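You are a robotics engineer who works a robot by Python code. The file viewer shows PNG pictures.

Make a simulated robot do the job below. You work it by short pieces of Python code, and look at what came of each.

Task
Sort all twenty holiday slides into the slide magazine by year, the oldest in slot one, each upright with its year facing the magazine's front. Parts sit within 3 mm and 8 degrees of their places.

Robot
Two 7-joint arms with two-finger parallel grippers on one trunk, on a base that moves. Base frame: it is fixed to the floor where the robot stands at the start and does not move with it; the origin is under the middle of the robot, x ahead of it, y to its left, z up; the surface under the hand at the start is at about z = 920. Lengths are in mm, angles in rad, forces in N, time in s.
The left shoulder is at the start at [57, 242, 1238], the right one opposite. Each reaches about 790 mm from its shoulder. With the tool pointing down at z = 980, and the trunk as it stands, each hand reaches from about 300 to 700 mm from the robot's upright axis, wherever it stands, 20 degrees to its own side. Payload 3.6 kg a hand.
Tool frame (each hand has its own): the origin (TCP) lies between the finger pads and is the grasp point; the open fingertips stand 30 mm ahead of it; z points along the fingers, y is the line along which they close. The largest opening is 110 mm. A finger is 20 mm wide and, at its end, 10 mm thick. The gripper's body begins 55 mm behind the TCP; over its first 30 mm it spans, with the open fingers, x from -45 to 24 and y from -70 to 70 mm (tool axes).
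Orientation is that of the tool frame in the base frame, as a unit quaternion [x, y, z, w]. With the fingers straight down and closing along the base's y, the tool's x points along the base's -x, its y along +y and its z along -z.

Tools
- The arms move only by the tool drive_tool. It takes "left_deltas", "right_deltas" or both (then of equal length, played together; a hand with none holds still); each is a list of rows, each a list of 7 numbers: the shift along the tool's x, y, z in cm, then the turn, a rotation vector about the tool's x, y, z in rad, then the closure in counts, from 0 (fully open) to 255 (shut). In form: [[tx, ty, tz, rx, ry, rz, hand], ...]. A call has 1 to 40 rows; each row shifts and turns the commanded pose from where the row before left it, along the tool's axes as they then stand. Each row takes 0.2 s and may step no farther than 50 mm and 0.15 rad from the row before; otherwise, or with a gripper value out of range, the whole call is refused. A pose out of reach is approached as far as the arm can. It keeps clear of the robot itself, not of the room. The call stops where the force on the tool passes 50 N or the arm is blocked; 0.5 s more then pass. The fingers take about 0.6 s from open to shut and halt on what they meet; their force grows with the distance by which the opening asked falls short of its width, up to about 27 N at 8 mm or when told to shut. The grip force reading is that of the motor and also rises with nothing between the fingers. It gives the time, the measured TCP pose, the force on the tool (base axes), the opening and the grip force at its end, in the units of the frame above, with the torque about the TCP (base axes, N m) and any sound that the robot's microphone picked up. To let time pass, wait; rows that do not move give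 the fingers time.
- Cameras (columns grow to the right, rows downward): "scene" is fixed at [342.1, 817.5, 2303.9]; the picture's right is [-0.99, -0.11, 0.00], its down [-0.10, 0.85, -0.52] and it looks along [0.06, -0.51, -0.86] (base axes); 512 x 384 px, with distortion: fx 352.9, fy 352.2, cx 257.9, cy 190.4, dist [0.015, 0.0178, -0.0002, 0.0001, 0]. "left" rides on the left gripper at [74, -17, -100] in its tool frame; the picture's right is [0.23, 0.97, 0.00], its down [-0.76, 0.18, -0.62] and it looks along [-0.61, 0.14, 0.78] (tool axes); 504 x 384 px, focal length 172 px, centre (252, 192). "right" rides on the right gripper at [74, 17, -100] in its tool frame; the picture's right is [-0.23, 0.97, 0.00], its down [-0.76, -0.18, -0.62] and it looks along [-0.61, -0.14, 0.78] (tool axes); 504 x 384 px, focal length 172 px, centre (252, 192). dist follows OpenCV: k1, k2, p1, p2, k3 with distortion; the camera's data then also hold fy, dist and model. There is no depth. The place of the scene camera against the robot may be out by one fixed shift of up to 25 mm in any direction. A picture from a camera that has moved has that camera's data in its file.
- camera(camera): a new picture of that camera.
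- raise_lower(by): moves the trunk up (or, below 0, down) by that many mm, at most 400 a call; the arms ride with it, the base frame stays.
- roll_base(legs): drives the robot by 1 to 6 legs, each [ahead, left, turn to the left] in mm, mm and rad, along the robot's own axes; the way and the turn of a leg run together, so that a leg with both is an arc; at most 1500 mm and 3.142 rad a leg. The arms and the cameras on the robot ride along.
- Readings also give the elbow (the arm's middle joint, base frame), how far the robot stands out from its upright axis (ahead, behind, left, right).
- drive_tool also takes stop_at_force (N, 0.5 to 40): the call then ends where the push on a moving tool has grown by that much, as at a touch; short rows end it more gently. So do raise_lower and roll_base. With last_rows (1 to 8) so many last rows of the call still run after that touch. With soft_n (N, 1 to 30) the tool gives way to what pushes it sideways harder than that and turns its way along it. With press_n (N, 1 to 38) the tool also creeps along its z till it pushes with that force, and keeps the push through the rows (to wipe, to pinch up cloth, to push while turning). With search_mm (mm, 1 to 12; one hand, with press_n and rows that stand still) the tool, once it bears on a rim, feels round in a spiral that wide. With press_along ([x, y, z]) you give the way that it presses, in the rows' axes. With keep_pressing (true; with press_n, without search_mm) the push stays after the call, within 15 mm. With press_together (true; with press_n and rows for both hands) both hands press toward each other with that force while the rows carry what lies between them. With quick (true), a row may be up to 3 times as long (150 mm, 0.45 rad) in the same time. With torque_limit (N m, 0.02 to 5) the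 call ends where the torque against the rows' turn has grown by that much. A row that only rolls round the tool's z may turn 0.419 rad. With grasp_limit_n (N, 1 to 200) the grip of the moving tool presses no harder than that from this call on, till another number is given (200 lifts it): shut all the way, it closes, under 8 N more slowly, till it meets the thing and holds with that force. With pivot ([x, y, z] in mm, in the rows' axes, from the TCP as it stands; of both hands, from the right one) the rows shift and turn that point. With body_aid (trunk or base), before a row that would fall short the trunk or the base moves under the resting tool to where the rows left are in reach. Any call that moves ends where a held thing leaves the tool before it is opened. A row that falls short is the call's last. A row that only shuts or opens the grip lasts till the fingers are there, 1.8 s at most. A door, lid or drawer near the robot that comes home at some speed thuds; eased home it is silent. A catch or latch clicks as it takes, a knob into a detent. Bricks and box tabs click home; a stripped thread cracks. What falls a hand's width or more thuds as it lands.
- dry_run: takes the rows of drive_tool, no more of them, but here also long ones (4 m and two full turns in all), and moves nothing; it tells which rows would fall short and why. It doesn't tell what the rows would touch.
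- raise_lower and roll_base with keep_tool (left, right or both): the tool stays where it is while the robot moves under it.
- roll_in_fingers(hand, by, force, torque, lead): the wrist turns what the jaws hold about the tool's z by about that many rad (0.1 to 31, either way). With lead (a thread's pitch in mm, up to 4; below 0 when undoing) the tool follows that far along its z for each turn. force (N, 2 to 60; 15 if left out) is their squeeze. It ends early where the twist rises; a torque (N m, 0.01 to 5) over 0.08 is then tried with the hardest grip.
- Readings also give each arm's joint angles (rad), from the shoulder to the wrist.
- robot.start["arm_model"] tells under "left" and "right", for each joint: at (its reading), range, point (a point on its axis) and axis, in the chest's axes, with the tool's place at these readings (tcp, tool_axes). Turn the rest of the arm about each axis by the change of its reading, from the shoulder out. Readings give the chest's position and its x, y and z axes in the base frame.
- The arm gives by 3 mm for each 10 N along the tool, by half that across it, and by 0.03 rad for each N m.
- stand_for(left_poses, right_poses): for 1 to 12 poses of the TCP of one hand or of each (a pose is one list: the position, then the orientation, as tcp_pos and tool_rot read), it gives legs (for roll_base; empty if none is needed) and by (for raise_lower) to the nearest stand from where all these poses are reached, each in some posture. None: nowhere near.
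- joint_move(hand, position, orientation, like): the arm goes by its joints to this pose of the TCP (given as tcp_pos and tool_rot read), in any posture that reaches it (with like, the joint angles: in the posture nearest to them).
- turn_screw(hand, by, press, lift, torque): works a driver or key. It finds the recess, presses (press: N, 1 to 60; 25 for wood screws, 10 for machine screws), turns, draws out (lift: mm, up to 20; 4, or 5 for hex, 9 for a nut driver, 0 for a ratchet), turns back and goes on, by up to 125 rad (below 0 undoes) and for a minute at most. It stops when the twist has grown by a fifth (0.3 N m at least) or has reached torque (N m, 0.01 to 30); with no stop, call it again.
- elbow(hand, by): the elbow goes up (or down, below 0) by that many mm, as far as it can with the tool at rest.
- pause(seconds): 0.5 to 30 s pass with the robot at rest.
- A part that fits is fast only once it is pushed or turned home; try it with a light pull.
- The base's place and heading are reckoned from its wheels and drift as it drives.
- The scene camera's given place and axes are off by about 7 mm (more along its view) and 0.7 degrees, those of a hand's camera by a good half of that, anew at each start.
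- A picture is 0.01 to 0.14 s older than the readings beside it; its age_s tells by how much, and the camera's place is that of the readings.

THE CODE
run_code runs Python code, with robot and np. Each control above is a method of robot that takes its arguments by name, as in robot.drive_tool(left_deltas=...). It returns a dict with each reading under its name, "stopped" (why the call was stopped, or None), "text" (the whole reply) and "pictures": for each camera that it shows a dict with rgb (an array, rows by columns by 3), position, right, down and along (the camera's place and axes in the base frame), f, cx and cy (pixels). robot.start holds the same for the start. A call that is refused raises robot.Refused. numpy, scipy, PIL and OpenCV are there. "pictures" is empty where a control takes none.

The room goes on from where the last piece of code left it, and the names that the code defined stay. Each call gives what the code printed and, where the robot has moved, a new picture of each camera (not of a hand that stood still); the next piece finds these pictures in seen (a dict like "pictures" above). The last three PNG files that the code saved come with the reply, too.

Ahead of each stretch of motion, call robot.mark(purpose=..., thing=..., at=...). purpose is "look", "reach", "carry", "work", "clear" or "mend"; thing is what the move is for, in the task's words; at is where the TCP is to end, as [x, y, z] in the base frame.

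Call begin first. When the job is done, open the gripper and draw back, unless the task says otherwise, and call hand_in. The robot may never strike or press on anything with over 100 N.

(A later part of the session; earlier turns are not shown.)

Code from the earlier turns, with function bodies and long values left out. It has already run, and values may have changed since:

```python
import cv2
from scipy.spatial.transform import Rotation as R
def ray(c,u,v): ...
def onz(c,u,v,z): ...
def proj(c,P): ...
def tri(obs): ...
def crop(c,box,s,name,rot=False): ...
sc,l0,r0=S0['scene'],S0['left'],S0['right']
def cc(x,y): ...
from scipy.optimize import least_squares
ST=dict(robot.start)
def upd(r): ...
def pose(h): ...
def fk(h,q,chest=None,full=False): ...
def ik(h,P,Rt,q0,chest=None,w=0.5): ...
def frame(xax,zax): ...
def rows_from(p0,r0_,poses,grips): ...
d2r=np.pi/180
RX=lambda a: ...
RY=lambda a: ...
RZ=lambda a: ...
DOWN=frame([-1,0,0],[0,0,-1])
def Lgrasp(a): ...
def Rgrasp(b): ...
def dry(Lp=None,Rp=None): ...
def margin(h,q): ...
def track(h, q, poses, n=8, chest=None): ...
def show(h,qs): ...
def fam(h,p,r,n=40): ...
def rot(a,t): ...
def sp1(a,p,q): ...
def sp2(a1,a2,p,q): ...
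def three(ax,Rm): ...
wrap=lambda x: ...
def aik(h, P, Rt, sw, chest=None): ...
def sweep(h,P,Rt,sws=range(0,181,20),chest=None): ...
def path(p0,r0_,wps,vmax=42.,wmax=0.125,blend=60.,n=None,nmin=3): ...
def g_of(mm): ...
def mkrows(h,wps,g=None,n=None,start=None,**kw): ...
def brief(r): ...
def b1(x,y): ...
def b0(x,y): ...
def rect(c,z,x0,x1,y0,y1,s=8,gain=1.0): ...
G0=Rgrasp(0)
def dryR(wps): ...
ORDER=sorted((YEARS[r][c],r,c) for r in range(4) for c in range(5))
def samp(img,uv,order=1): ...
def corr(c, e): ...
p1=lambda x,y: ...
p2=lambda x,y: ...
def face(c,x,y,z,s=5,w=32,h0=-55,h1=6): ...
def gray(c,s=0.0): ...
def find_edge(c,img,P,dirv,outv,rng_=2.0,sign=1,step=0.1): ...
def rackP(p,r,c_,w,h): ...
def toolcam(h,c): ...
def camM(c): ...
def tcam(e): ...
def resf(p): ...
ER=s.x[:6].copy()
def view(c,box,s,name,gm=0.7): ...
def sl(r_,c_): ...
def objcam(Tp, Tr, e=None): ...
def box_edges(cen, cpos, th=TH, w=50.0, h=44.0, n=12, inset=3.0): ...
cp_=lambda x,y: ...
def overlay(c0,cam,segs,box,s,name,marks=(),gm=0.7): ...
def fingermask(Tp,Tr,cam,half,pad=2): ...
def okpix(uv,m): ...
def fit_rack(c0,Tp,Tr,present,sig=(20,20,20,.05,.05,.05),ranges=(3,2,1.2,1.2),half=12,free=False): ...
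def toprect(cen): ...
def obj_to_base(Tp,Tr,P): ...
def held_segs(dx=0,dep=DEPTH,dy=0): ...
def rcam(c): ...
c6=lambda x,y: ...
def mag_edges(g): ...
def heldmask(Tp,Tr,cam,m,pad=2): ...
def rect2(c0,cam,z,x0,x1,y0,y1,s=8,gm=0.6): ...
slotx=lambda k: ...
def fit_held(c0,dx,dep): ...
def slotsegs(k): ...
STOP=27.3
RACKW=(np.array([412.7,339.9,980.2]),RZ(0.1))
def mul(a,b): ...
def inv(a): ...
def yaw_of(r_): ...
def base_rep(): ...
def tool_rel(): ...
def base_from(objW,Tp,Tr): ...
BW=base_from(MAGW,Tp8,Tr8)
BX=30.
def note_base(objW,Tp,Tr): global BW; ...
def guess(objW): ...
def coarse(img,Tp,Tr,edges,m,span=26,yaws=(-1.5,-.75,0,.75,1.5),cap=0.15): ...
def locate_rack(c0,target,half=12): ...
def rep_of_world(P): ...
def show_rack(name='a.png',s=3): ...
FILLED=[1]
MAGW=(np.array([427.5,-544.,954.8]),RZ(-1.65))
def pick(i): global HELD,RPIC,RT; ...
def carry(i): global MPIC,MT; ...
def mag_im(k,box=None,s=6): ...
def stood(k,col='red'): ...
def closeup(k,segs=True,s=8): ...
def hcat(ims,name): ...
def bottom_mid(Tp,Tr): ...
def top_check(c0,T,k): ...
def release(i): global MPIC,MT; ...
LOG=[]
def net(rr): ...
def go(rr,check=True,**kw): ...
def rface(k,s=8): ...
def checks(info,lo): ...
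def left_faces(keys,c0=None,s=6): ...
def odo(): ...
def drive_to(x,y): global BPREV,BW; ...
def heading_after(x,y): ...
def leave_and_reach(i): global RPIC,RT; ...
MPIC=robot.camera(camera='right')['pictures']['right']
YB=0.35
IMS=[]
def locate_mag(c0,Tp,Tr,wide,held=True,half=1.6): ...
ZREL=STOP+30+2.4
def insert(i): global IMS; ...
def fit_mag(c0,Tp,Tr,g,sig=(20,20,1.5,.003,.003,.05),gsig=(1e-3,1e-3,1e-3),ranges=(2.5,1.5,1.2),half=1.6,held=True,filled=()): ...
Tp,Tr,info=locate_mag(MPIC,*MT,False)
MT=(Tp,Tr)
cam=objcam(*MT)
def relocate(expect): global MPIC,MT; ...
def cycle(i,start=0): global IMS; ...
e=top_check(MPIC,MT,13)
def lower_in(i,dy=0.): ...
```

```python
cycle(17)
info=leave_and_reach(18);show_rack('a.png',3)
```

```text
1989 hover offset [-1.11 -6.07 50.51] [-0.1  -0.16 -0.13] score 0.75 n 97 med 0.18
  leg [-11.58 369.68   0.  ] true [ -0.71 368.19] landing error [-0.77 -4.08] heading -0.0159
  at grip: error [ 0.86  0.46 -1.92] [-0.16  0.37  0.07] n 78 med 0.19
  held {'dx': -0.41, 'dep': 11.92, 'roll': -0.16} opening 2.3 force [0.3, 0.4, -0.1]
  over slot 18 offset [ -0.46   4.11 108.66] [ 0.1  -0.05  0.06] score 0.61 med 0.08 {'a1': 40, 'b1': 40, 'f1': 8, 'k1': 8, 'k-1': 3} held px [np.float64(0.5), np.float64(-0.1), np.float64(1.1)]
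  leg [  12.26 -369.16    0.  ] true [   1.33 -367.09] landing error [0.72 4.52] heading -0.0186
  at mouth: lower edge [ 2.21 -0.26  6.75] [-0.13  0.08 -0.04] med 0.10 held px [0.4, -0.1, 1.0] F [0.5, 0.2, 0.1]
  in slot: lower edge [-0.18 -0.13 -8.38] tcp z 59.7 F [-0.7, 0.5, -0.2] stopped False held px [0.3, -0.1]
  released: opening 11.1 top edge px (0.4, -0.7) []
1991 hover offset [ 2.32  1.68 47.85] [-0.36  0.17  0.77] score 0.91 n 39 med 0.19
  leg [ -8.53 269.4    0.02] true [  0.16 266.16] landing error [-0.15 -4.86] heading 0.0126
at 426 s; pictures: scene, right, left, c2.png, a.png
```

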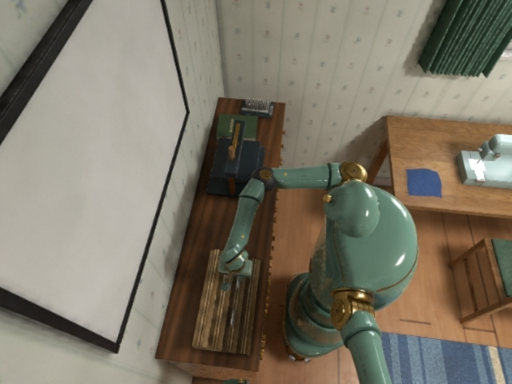

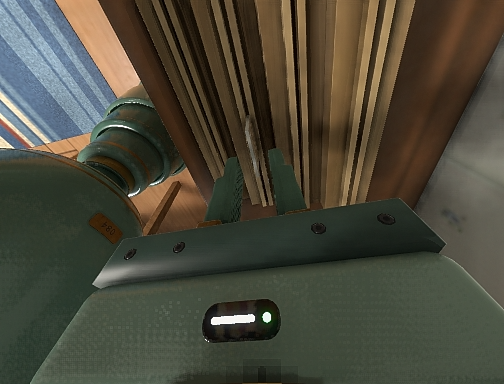

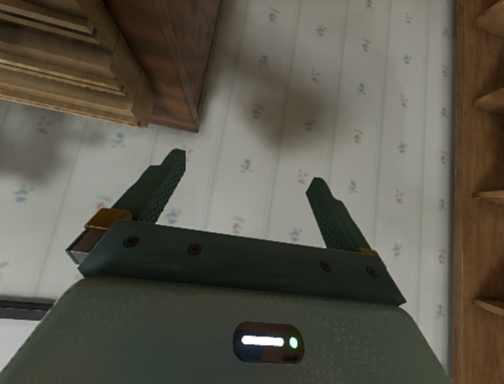

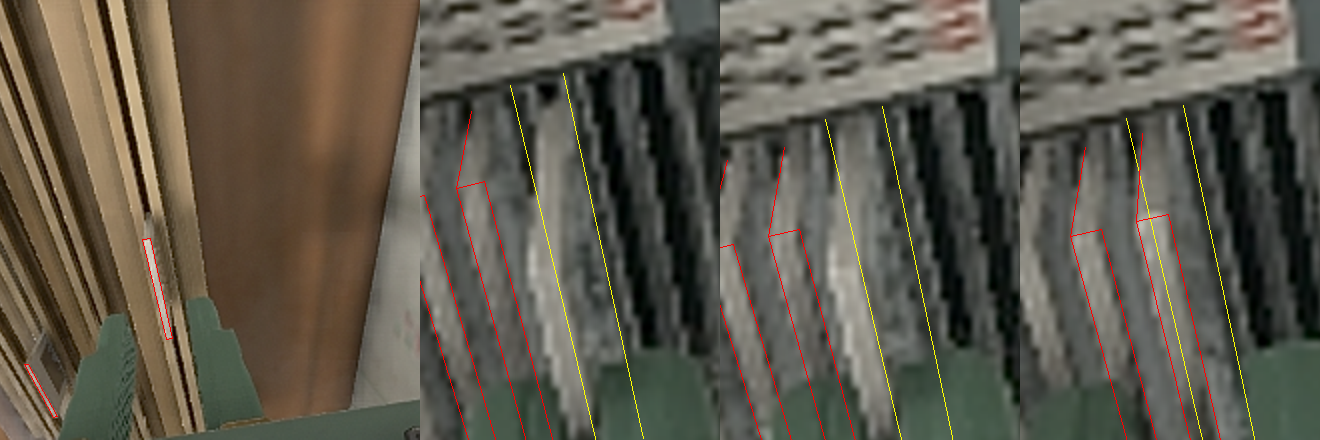

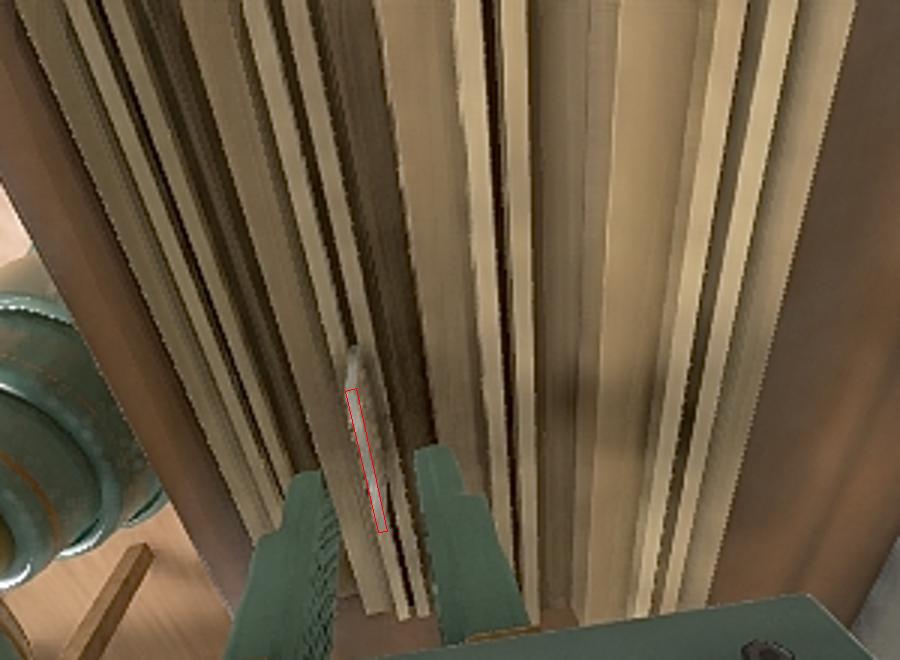

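```python
print('height by reading',ST['right_tcp_pos'][2]-RACKW[0][2]-18)
def carry(i):
    global MT,MPIC
    k=i+1;drive_to(BX,12.);T0=mul(BW,tool_rel());hov=mul(MAGW,(np.array([slotx(k),0,114.]),G0))
    ps=path(*T0,[(np.array([400,-60,1108.]),G0,100),(np.array([400,-390,1105.]),hov[1],100),hov])
    go(rows_from(*T0,ps,[255]*len(ps)))
    MPIC=robot.camera(camera='right')['pictures']['right'];Tp,Tr,info=locate_mag(MPIC,*guess(MAGW),True);MT=(Tp,Tr)
    print('  over slot',k,'offset',Tp-[slotx(k),0,0],(Tr*G0.inv()).as_rotvec()/d2r,'score %.2f med %.2f'%(info['score'],info['med']),info['cnt']);note_base(MAGW,Tp,Tr)
    assert info['cnt'].get('f1',0)>3 and info['cnt'].get('k1',0)>3
    return info
cycle(18,start=1)
info=leave_and_reach(19);show_rack('a.png',3);print('height by reading',ST['right_tcp_pos'][2]-RACKW[0][2]-18)
```

```text
height by reading 48.09999999999991
  at grip: error [ 0.79  1.45 -0.24] [-0.22 -0.08 -0.13] n 24 med 0.31
  held {'dx': -1.37, 'dep': 10.24, 'roll': -0.22} opening 1.9 force [-0.2, 0.2, 0.1]
  over slot 19 offset [ -9.92   0.9  118.09] [-0.41 -0.25 -0.51] score 0.69 med 0.13 {'a1': 40, 'b1': 40, 'f1': 8, 'k1': 8, 'a-1': 1, 'b-1': 1, 'k-1': 8}
  leg [   1.86 -291.39    0.  ] true [ -15.73 -285.14] landing error [-6.29  7.81] heading 0.0017
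  at mouth: lower edge [-1.8  -0.09  4.36] [-0.14  0.03  0.07] med 0.14 held px [0.05, 0.0, 0.7] F [0.2, 0.0, -1.2]
  in slot: lower edge [ 0.65 -0.38 -9.15] tcp z 60.6 F [0.2, -0.2, 1.4] stopped False held px [0.3, 0.0]
  released: opening 11.0 top edge px (-0.15, -0.3) []
1993 hover offset [ 4.83  1.07 45.76] [-0.6   0.06 -0.8 ] score 0.72 n 34 med 0.16
  leg [  1.24 427.65   0.  ] true [ 13.82 436.08] landing error [0.8  5.92] heading -0.0143
height by reading 45.799999999999955
at 449 s; pictures: scene, right, left, c0.png, a.png
```

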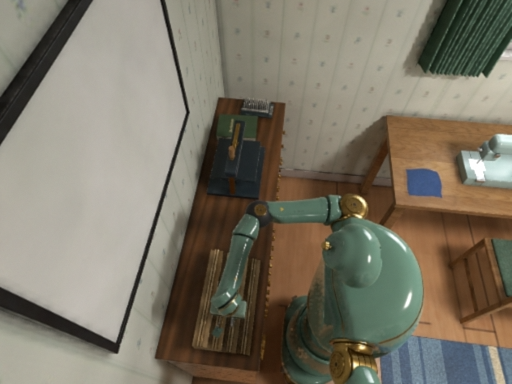

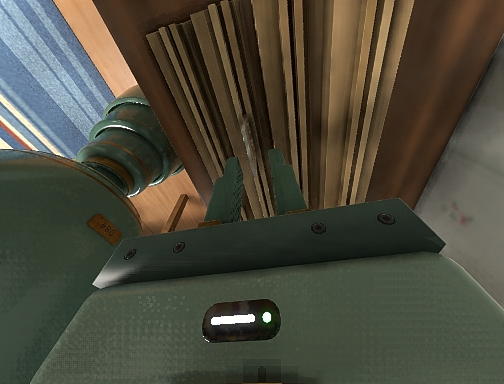

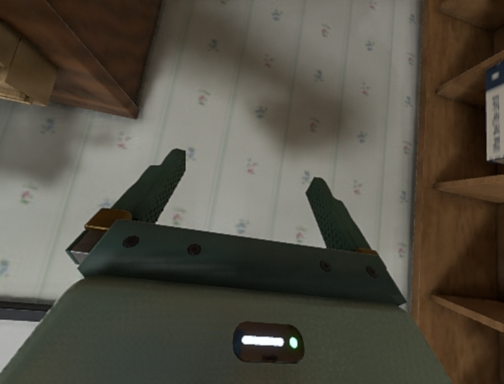

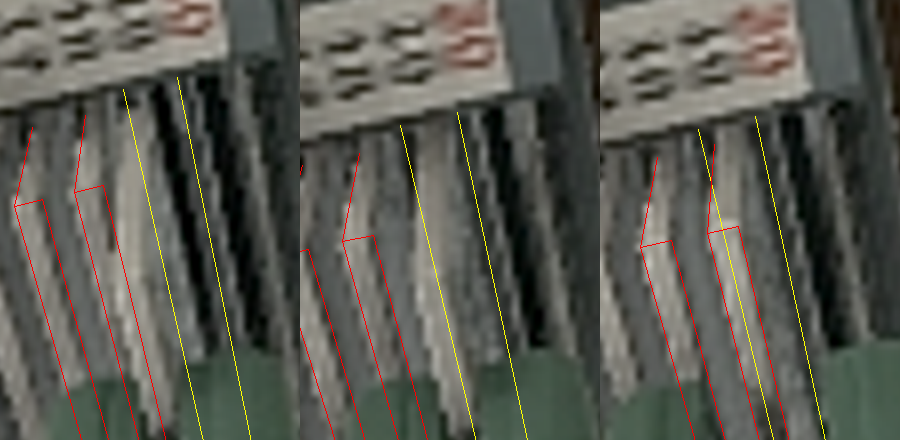

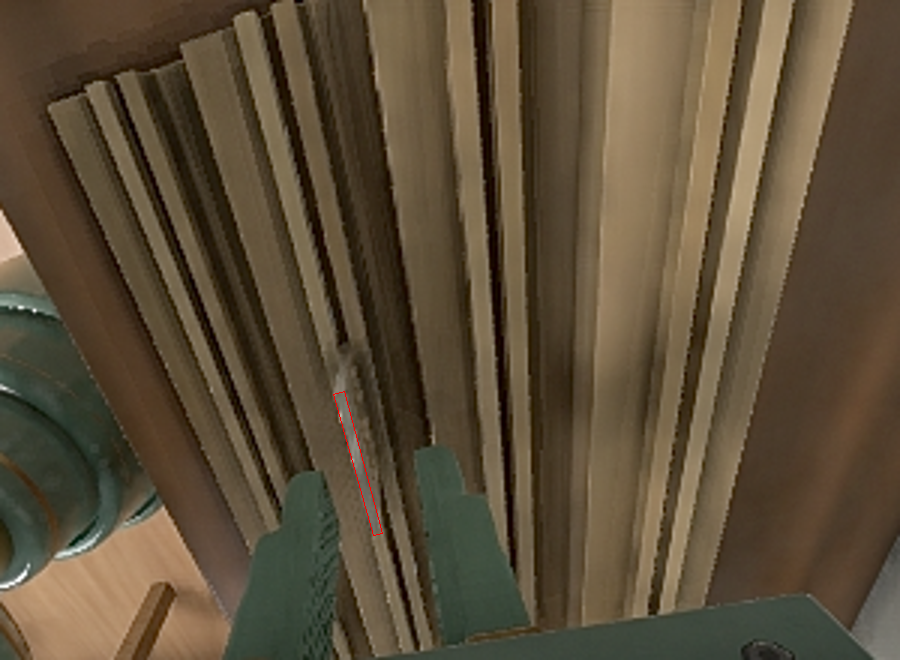

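```python
z0=overlay(RPIC,objcam(*RT),[(toprect(sl(1,3)),'red')],(225,100,275,190),9,None)
# one slide alone gives the heading only roughly: blend it with the wheels' estimate
th=0.5*yaw_of(BW[1])+0.5*(yaw_of(BPREV[0][1])-0.003);Tw=mul(BW,tool_rel());Rz=R.from_rotvec([0,0,th]);pb=Tw[0]-Rz.apply(tool_rel()[0]);pb[2]=0;BW=(pb,Rz)
pick(19);z1=overlay(RPIC,objcam(*RT),[(toprect(sl(1,3)),'red')],(225,110,275,200),9,None)
info=carry(19);checks(info,0.45);print(fit_held(MPIC,HELD['dx'],HELD['dep']))
z2=overlay(MPIC,tcam(ER),held_segs(HELD['dx'],HELD['dep']),(225,100,275,190),9,None)
hcat([z0,z1,z2],'a.png');mag_im(20,s=7).save('b.png')
```

```text
at grip: error [ 0.63 -0.37 -0.07] [-0.17  0.06  1.03] n 23 med 0.12
  held {'dx': 0.44, 'dep': 10.07, 'roll': -0.17} opening 1.9 force [0.1, -0.5, 0.4]
  over slot 20 offset [  3.61  -3.71 113.1 ] [-0.04 -0.01  0.42] score 0.49 med 0.09 {'a1': 40, 'b1': 40, 'f1': 8, 'k1': 8}
  leg [   7.83 -438.27    0.  ] true [  -2.25 -449.74] landing error [ 1.66 -8.58] heading -0.0013
[np.float64(0.35), np.float64(2.1), np.float64(1.7)]
at 460 s; pictures: scene, right, left, a.png, b.png
```

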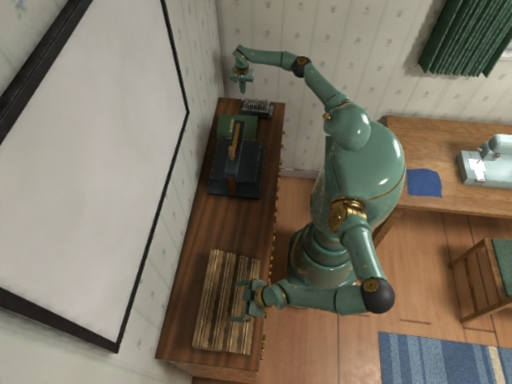

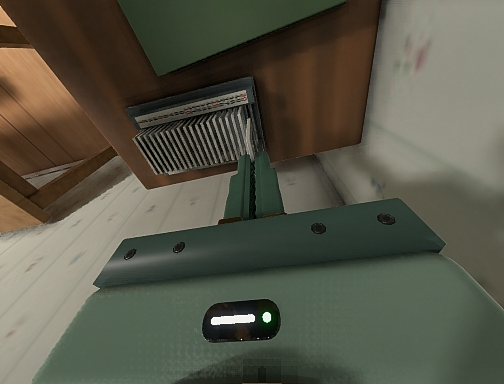

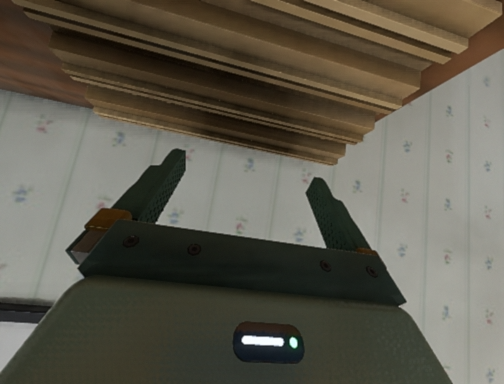

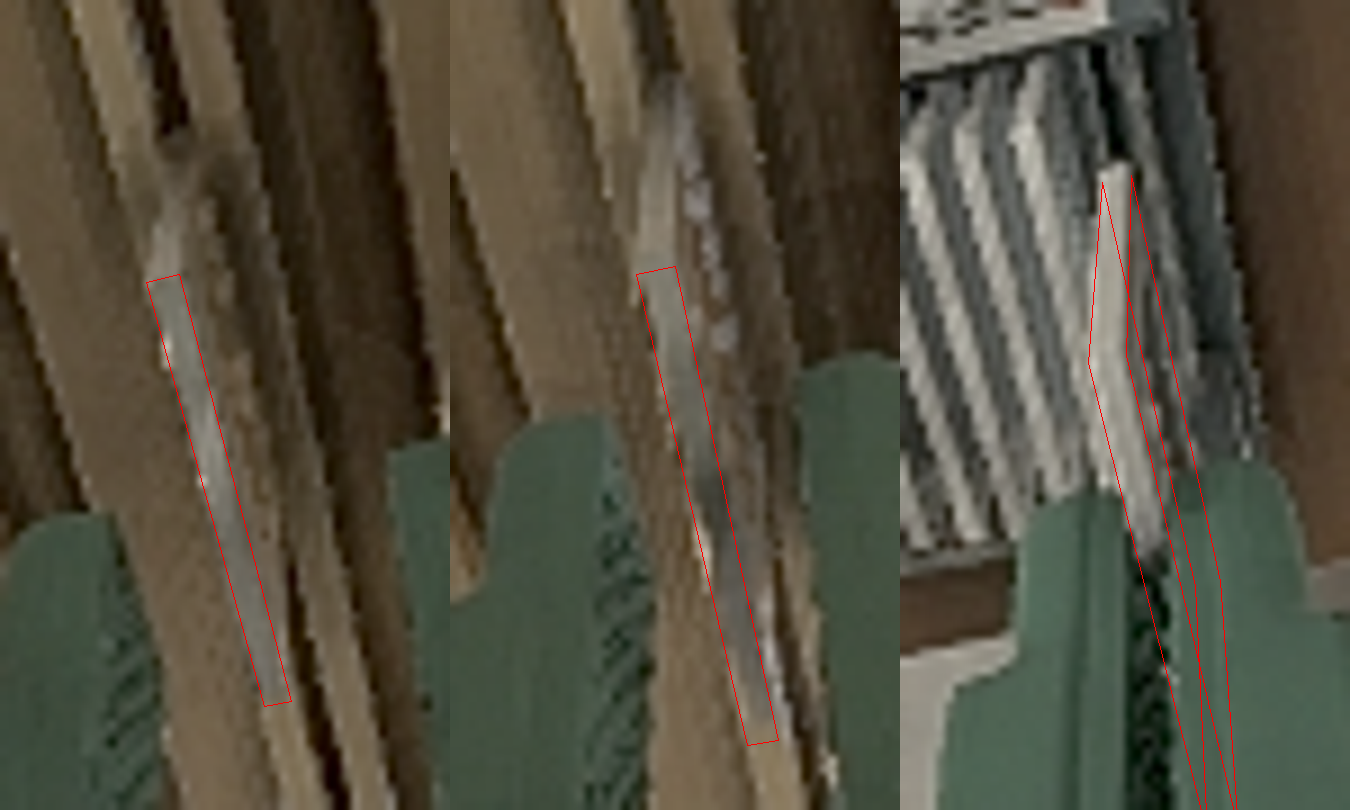

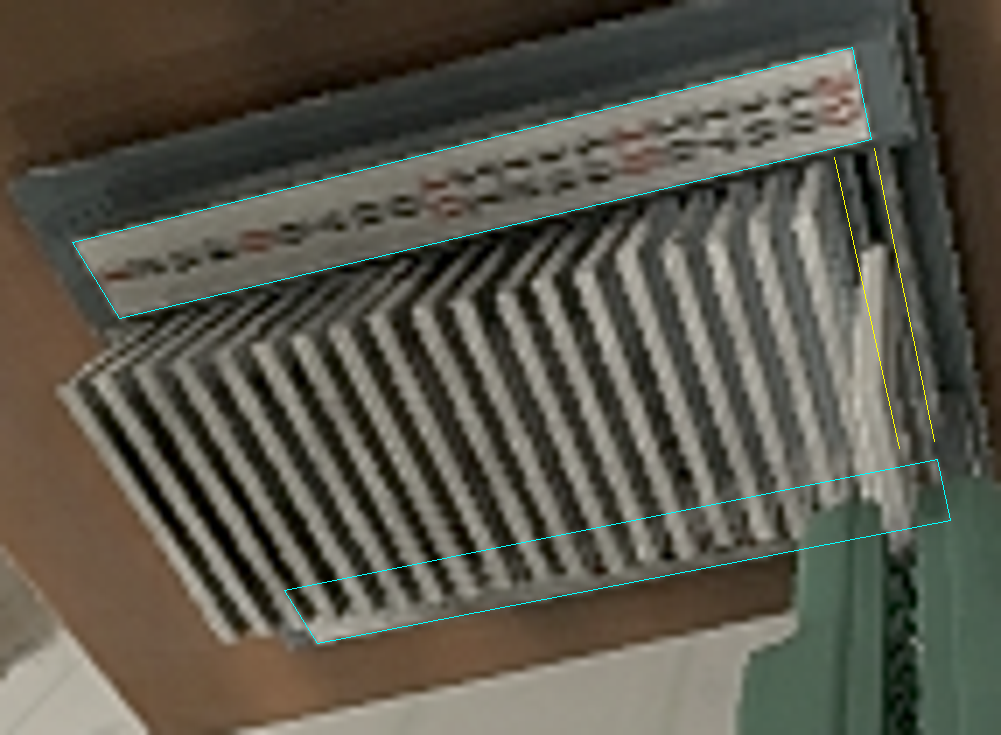

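```python
HELD['dx']+=1.3;print(fit_held(MPIC,HELD['dx'],HELD['dep']))
cycle(19,start=3)
```

```text
[np.float64(-0.05), np.float64(2.0), np.float64(0.3)]
  at mouth: lower edge [ 0.89 -0.78  4.94] [-0.14  0.04 -0.14] med 0.10 held px [0.0, 0.2, 0.2] F [-0.9, 1.1, -0.9]
  in slot: lower edge [ 0.58  0.07 -9.87] tcp z 60.1 F [-0.5, 0.0, 0.4] stopped False held px [0.15, 0.1]
  released: opening 11.2 top edge px (0.6, -1.0) []
at 463 s; pictures: scene, right, c1.png
```

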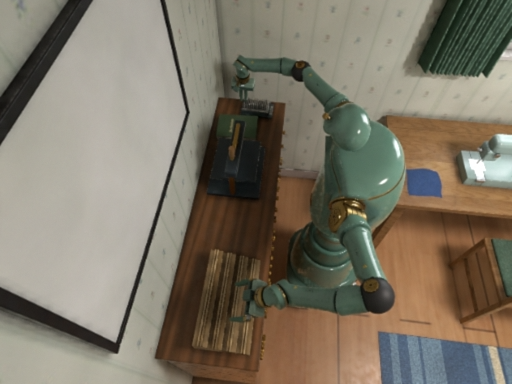

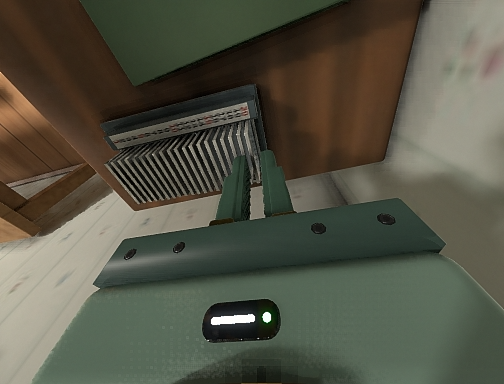

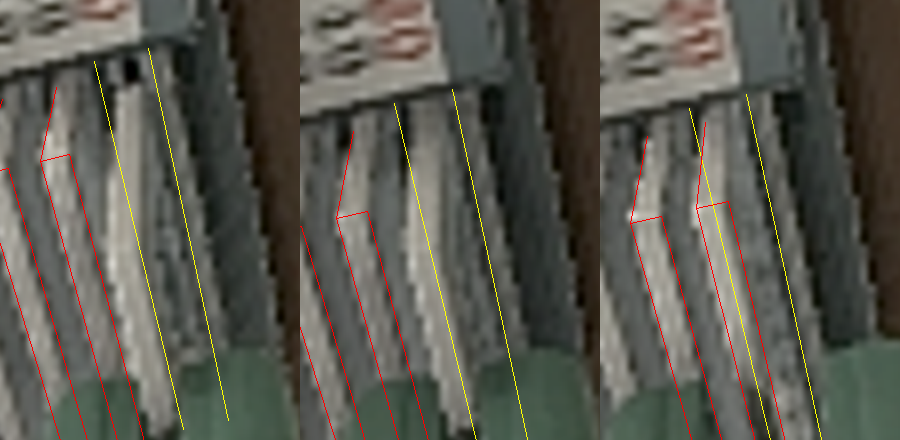

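```python
T0=mul(BW,tool_rel());end=(np.array([372,-535,1085.]),RZ(-62)*DOWN)
ps=path(*T0,[(T0[0]+[0,0,65],T0[1],40),end],vmax=32.)
gs=np.r_[g_of(11),g_of(14),np.linspace(g_of(25),0,len(ps)-2)]
robot.mark(purpose='clear',thing='slide magazine',at=rep_of_world(end[0]).tolist())
r=go(rows_from(*T0,ps,gs));brief(r)
MPIC=robot.camera(camera='right')['pictures']['right'];Tp,Tr=guess(MAGW)
Tp,Tr,info=locate_mag(MPIC,Tp,Tr,False,held=False,half=55);Tp,Tr,info=locate_mag(MPIC,Tp,Tr,False,held=False,half=55);MT=(Tp,Tr);print(Tp,info['cnt'],info['med'])
cam=objcam(*MT);uv=proj(cam,[[x,y,z] for x in(-30,145) for y in(-55,55) for z in(-30,30)]);box=tuple(int(v) for v in(*uv.min(0),*uv.max(0)))
overlay(MPIC,cam,[],box,8,None).rotate(180).save('a.png');overlay(MPIC,cam,[q for j in range(1,21) for q in stood(j)],box,8,None).rotate(180).save('b.png')
s_=robot.camera(camera='scene')['pictures']['scene']
hcat([view(c_,(185,85,300,365),4,None,0.8) for c_ in(sc,s_)],'c.png')
```

```text
t=465.8 stopped=None
 left: [434.7, 512.5, 1077.9] [-0.003, 0.924, 0.002, 0.383] F=[0.3, -0.1, 0.1] open=110.2 q=[0.532, 2.115, -0.929, 2.178, 1.218, -0.257, 0.812]
 right: [393.4, -532.6, 1084.5] [0.514, 0.858, 0.001, 0.001] F=[-0.1, -0.1, -0.5] open=110.2 q=[2.241, 1.688, -1.958, 1.84, -2.349, 2.18, -2.658]
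[-54.42   8.9  129.82] {'a1': 27, 'b1': 40, 'f1': 8, 'k1': 8, 'b-1': 1, 'f-1': 2} 0.11134255021611986
at 466 s; pictures: scene, right, a.png, b.png, c.png
```

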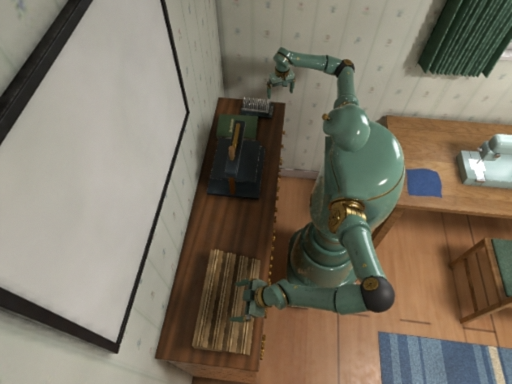

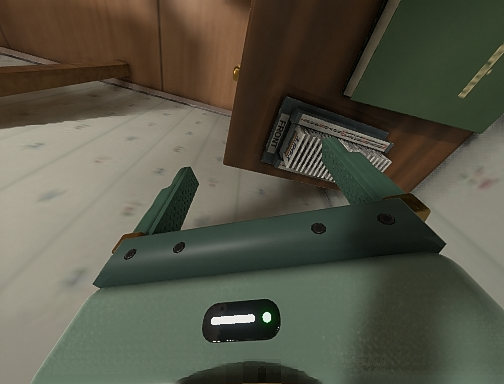

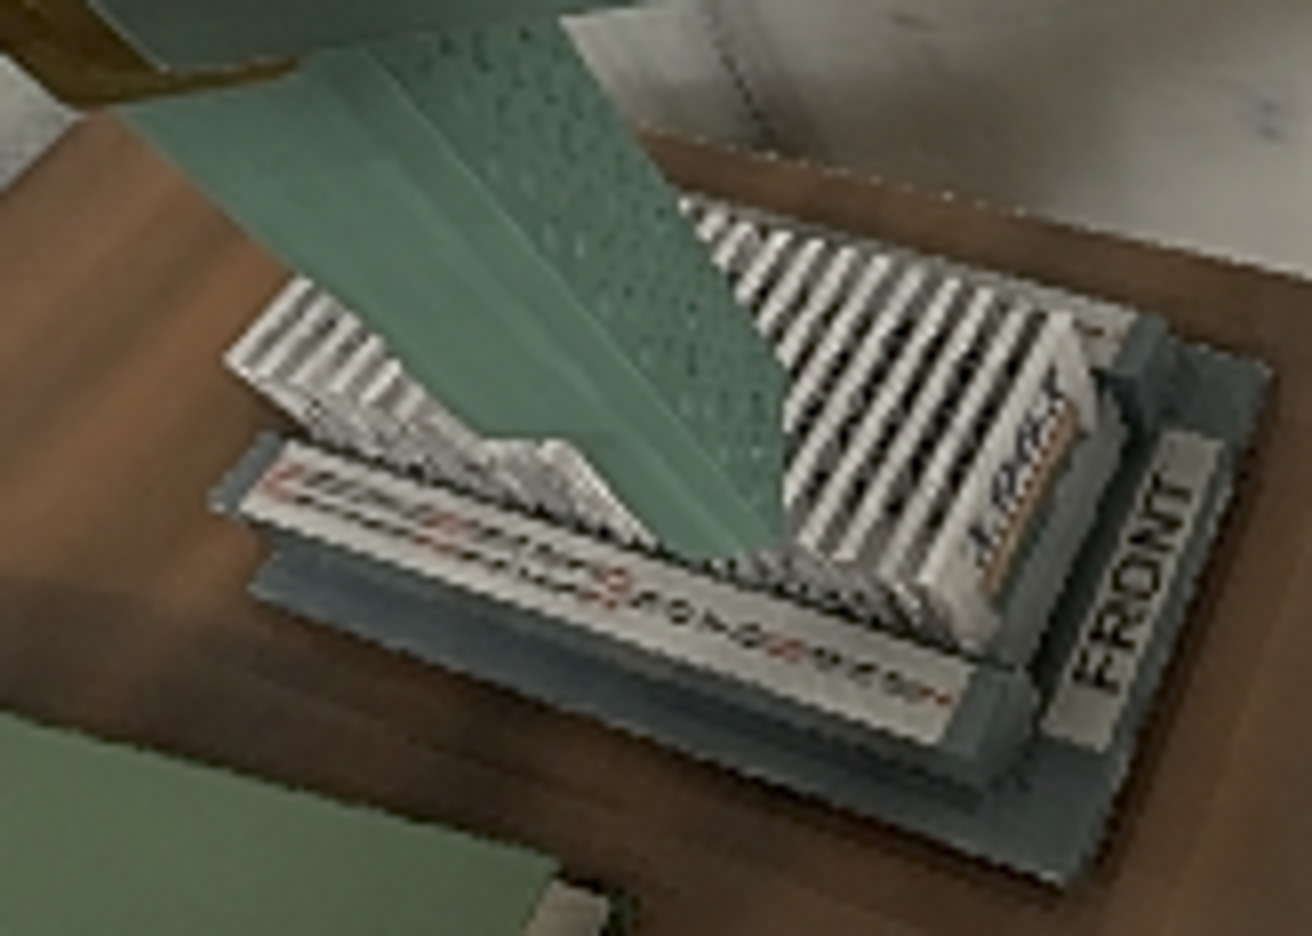

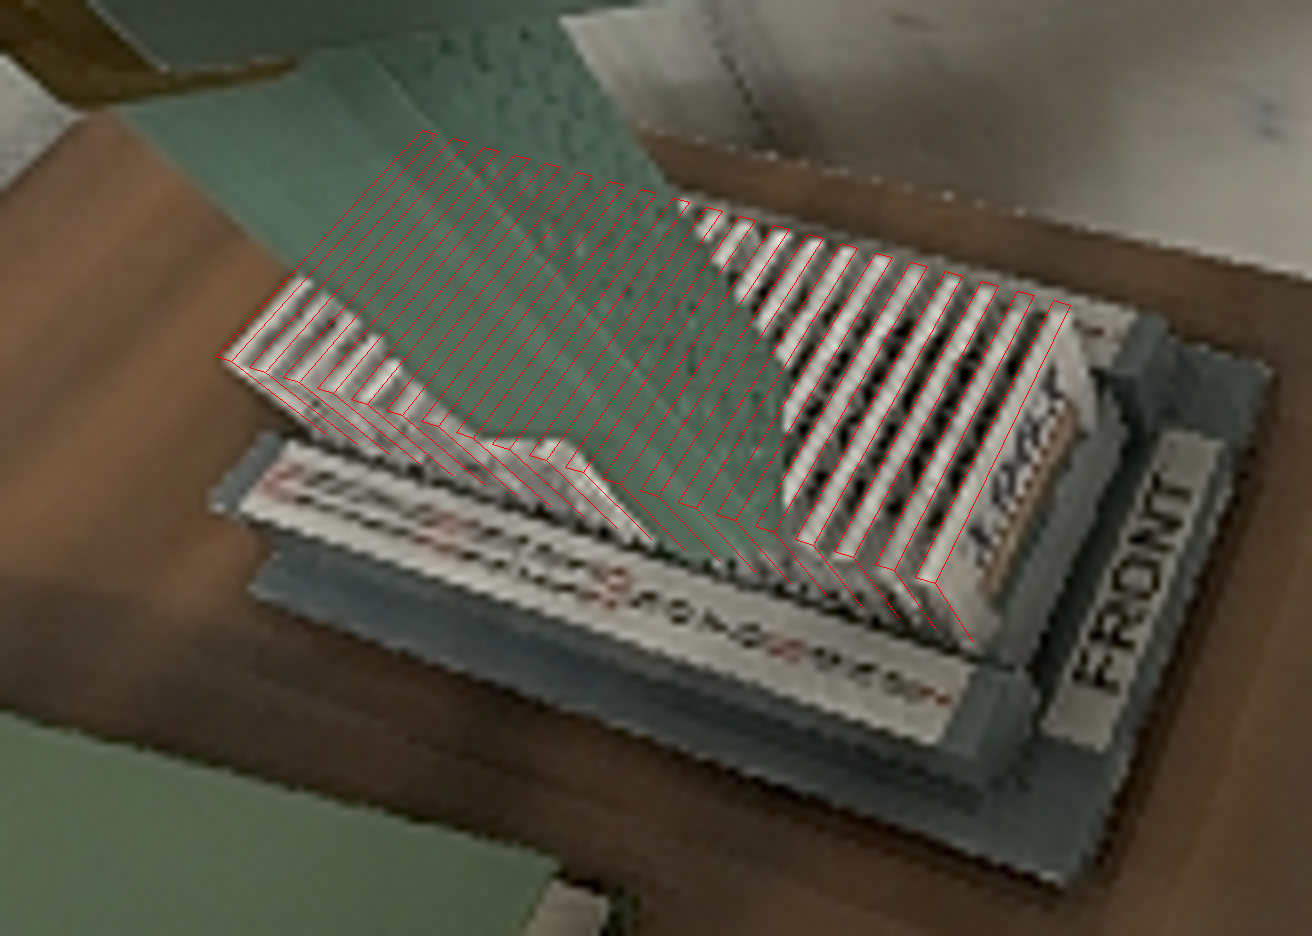

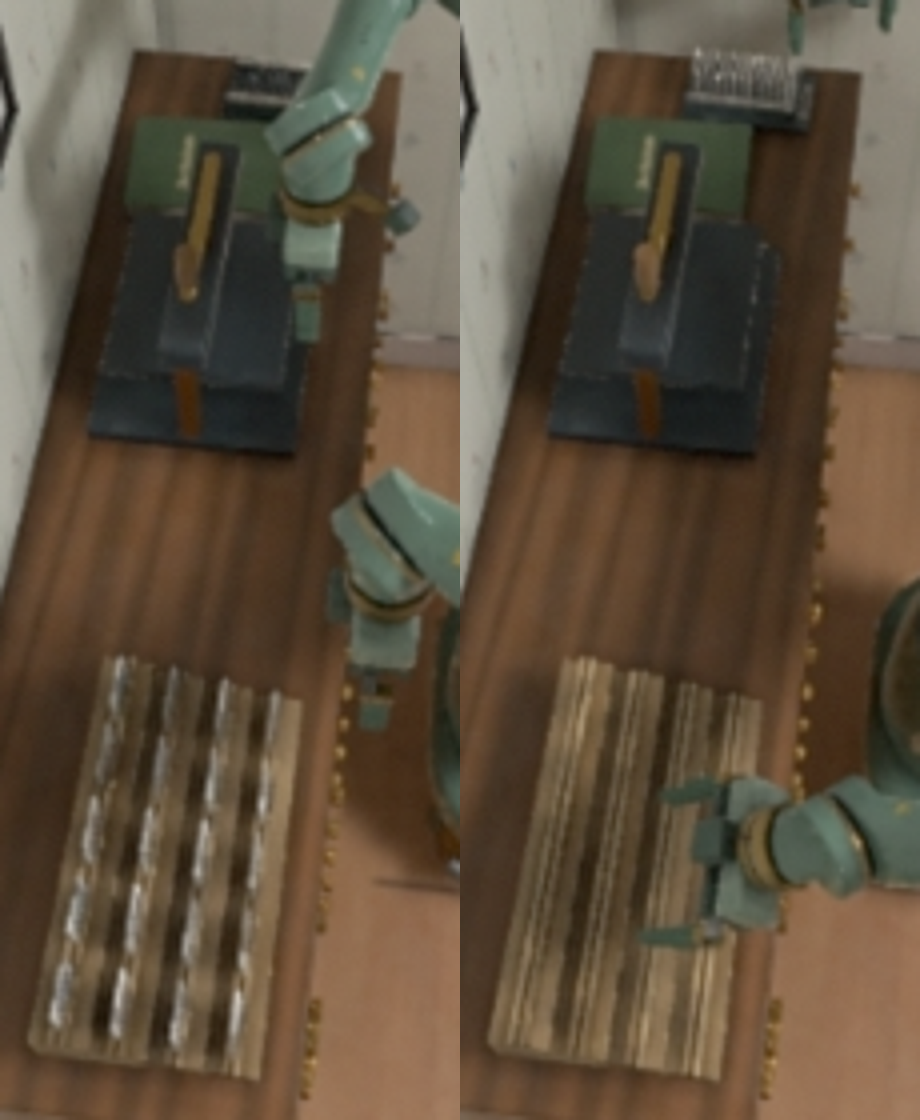

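Request:
hand_in()

```text
Handed in.
```

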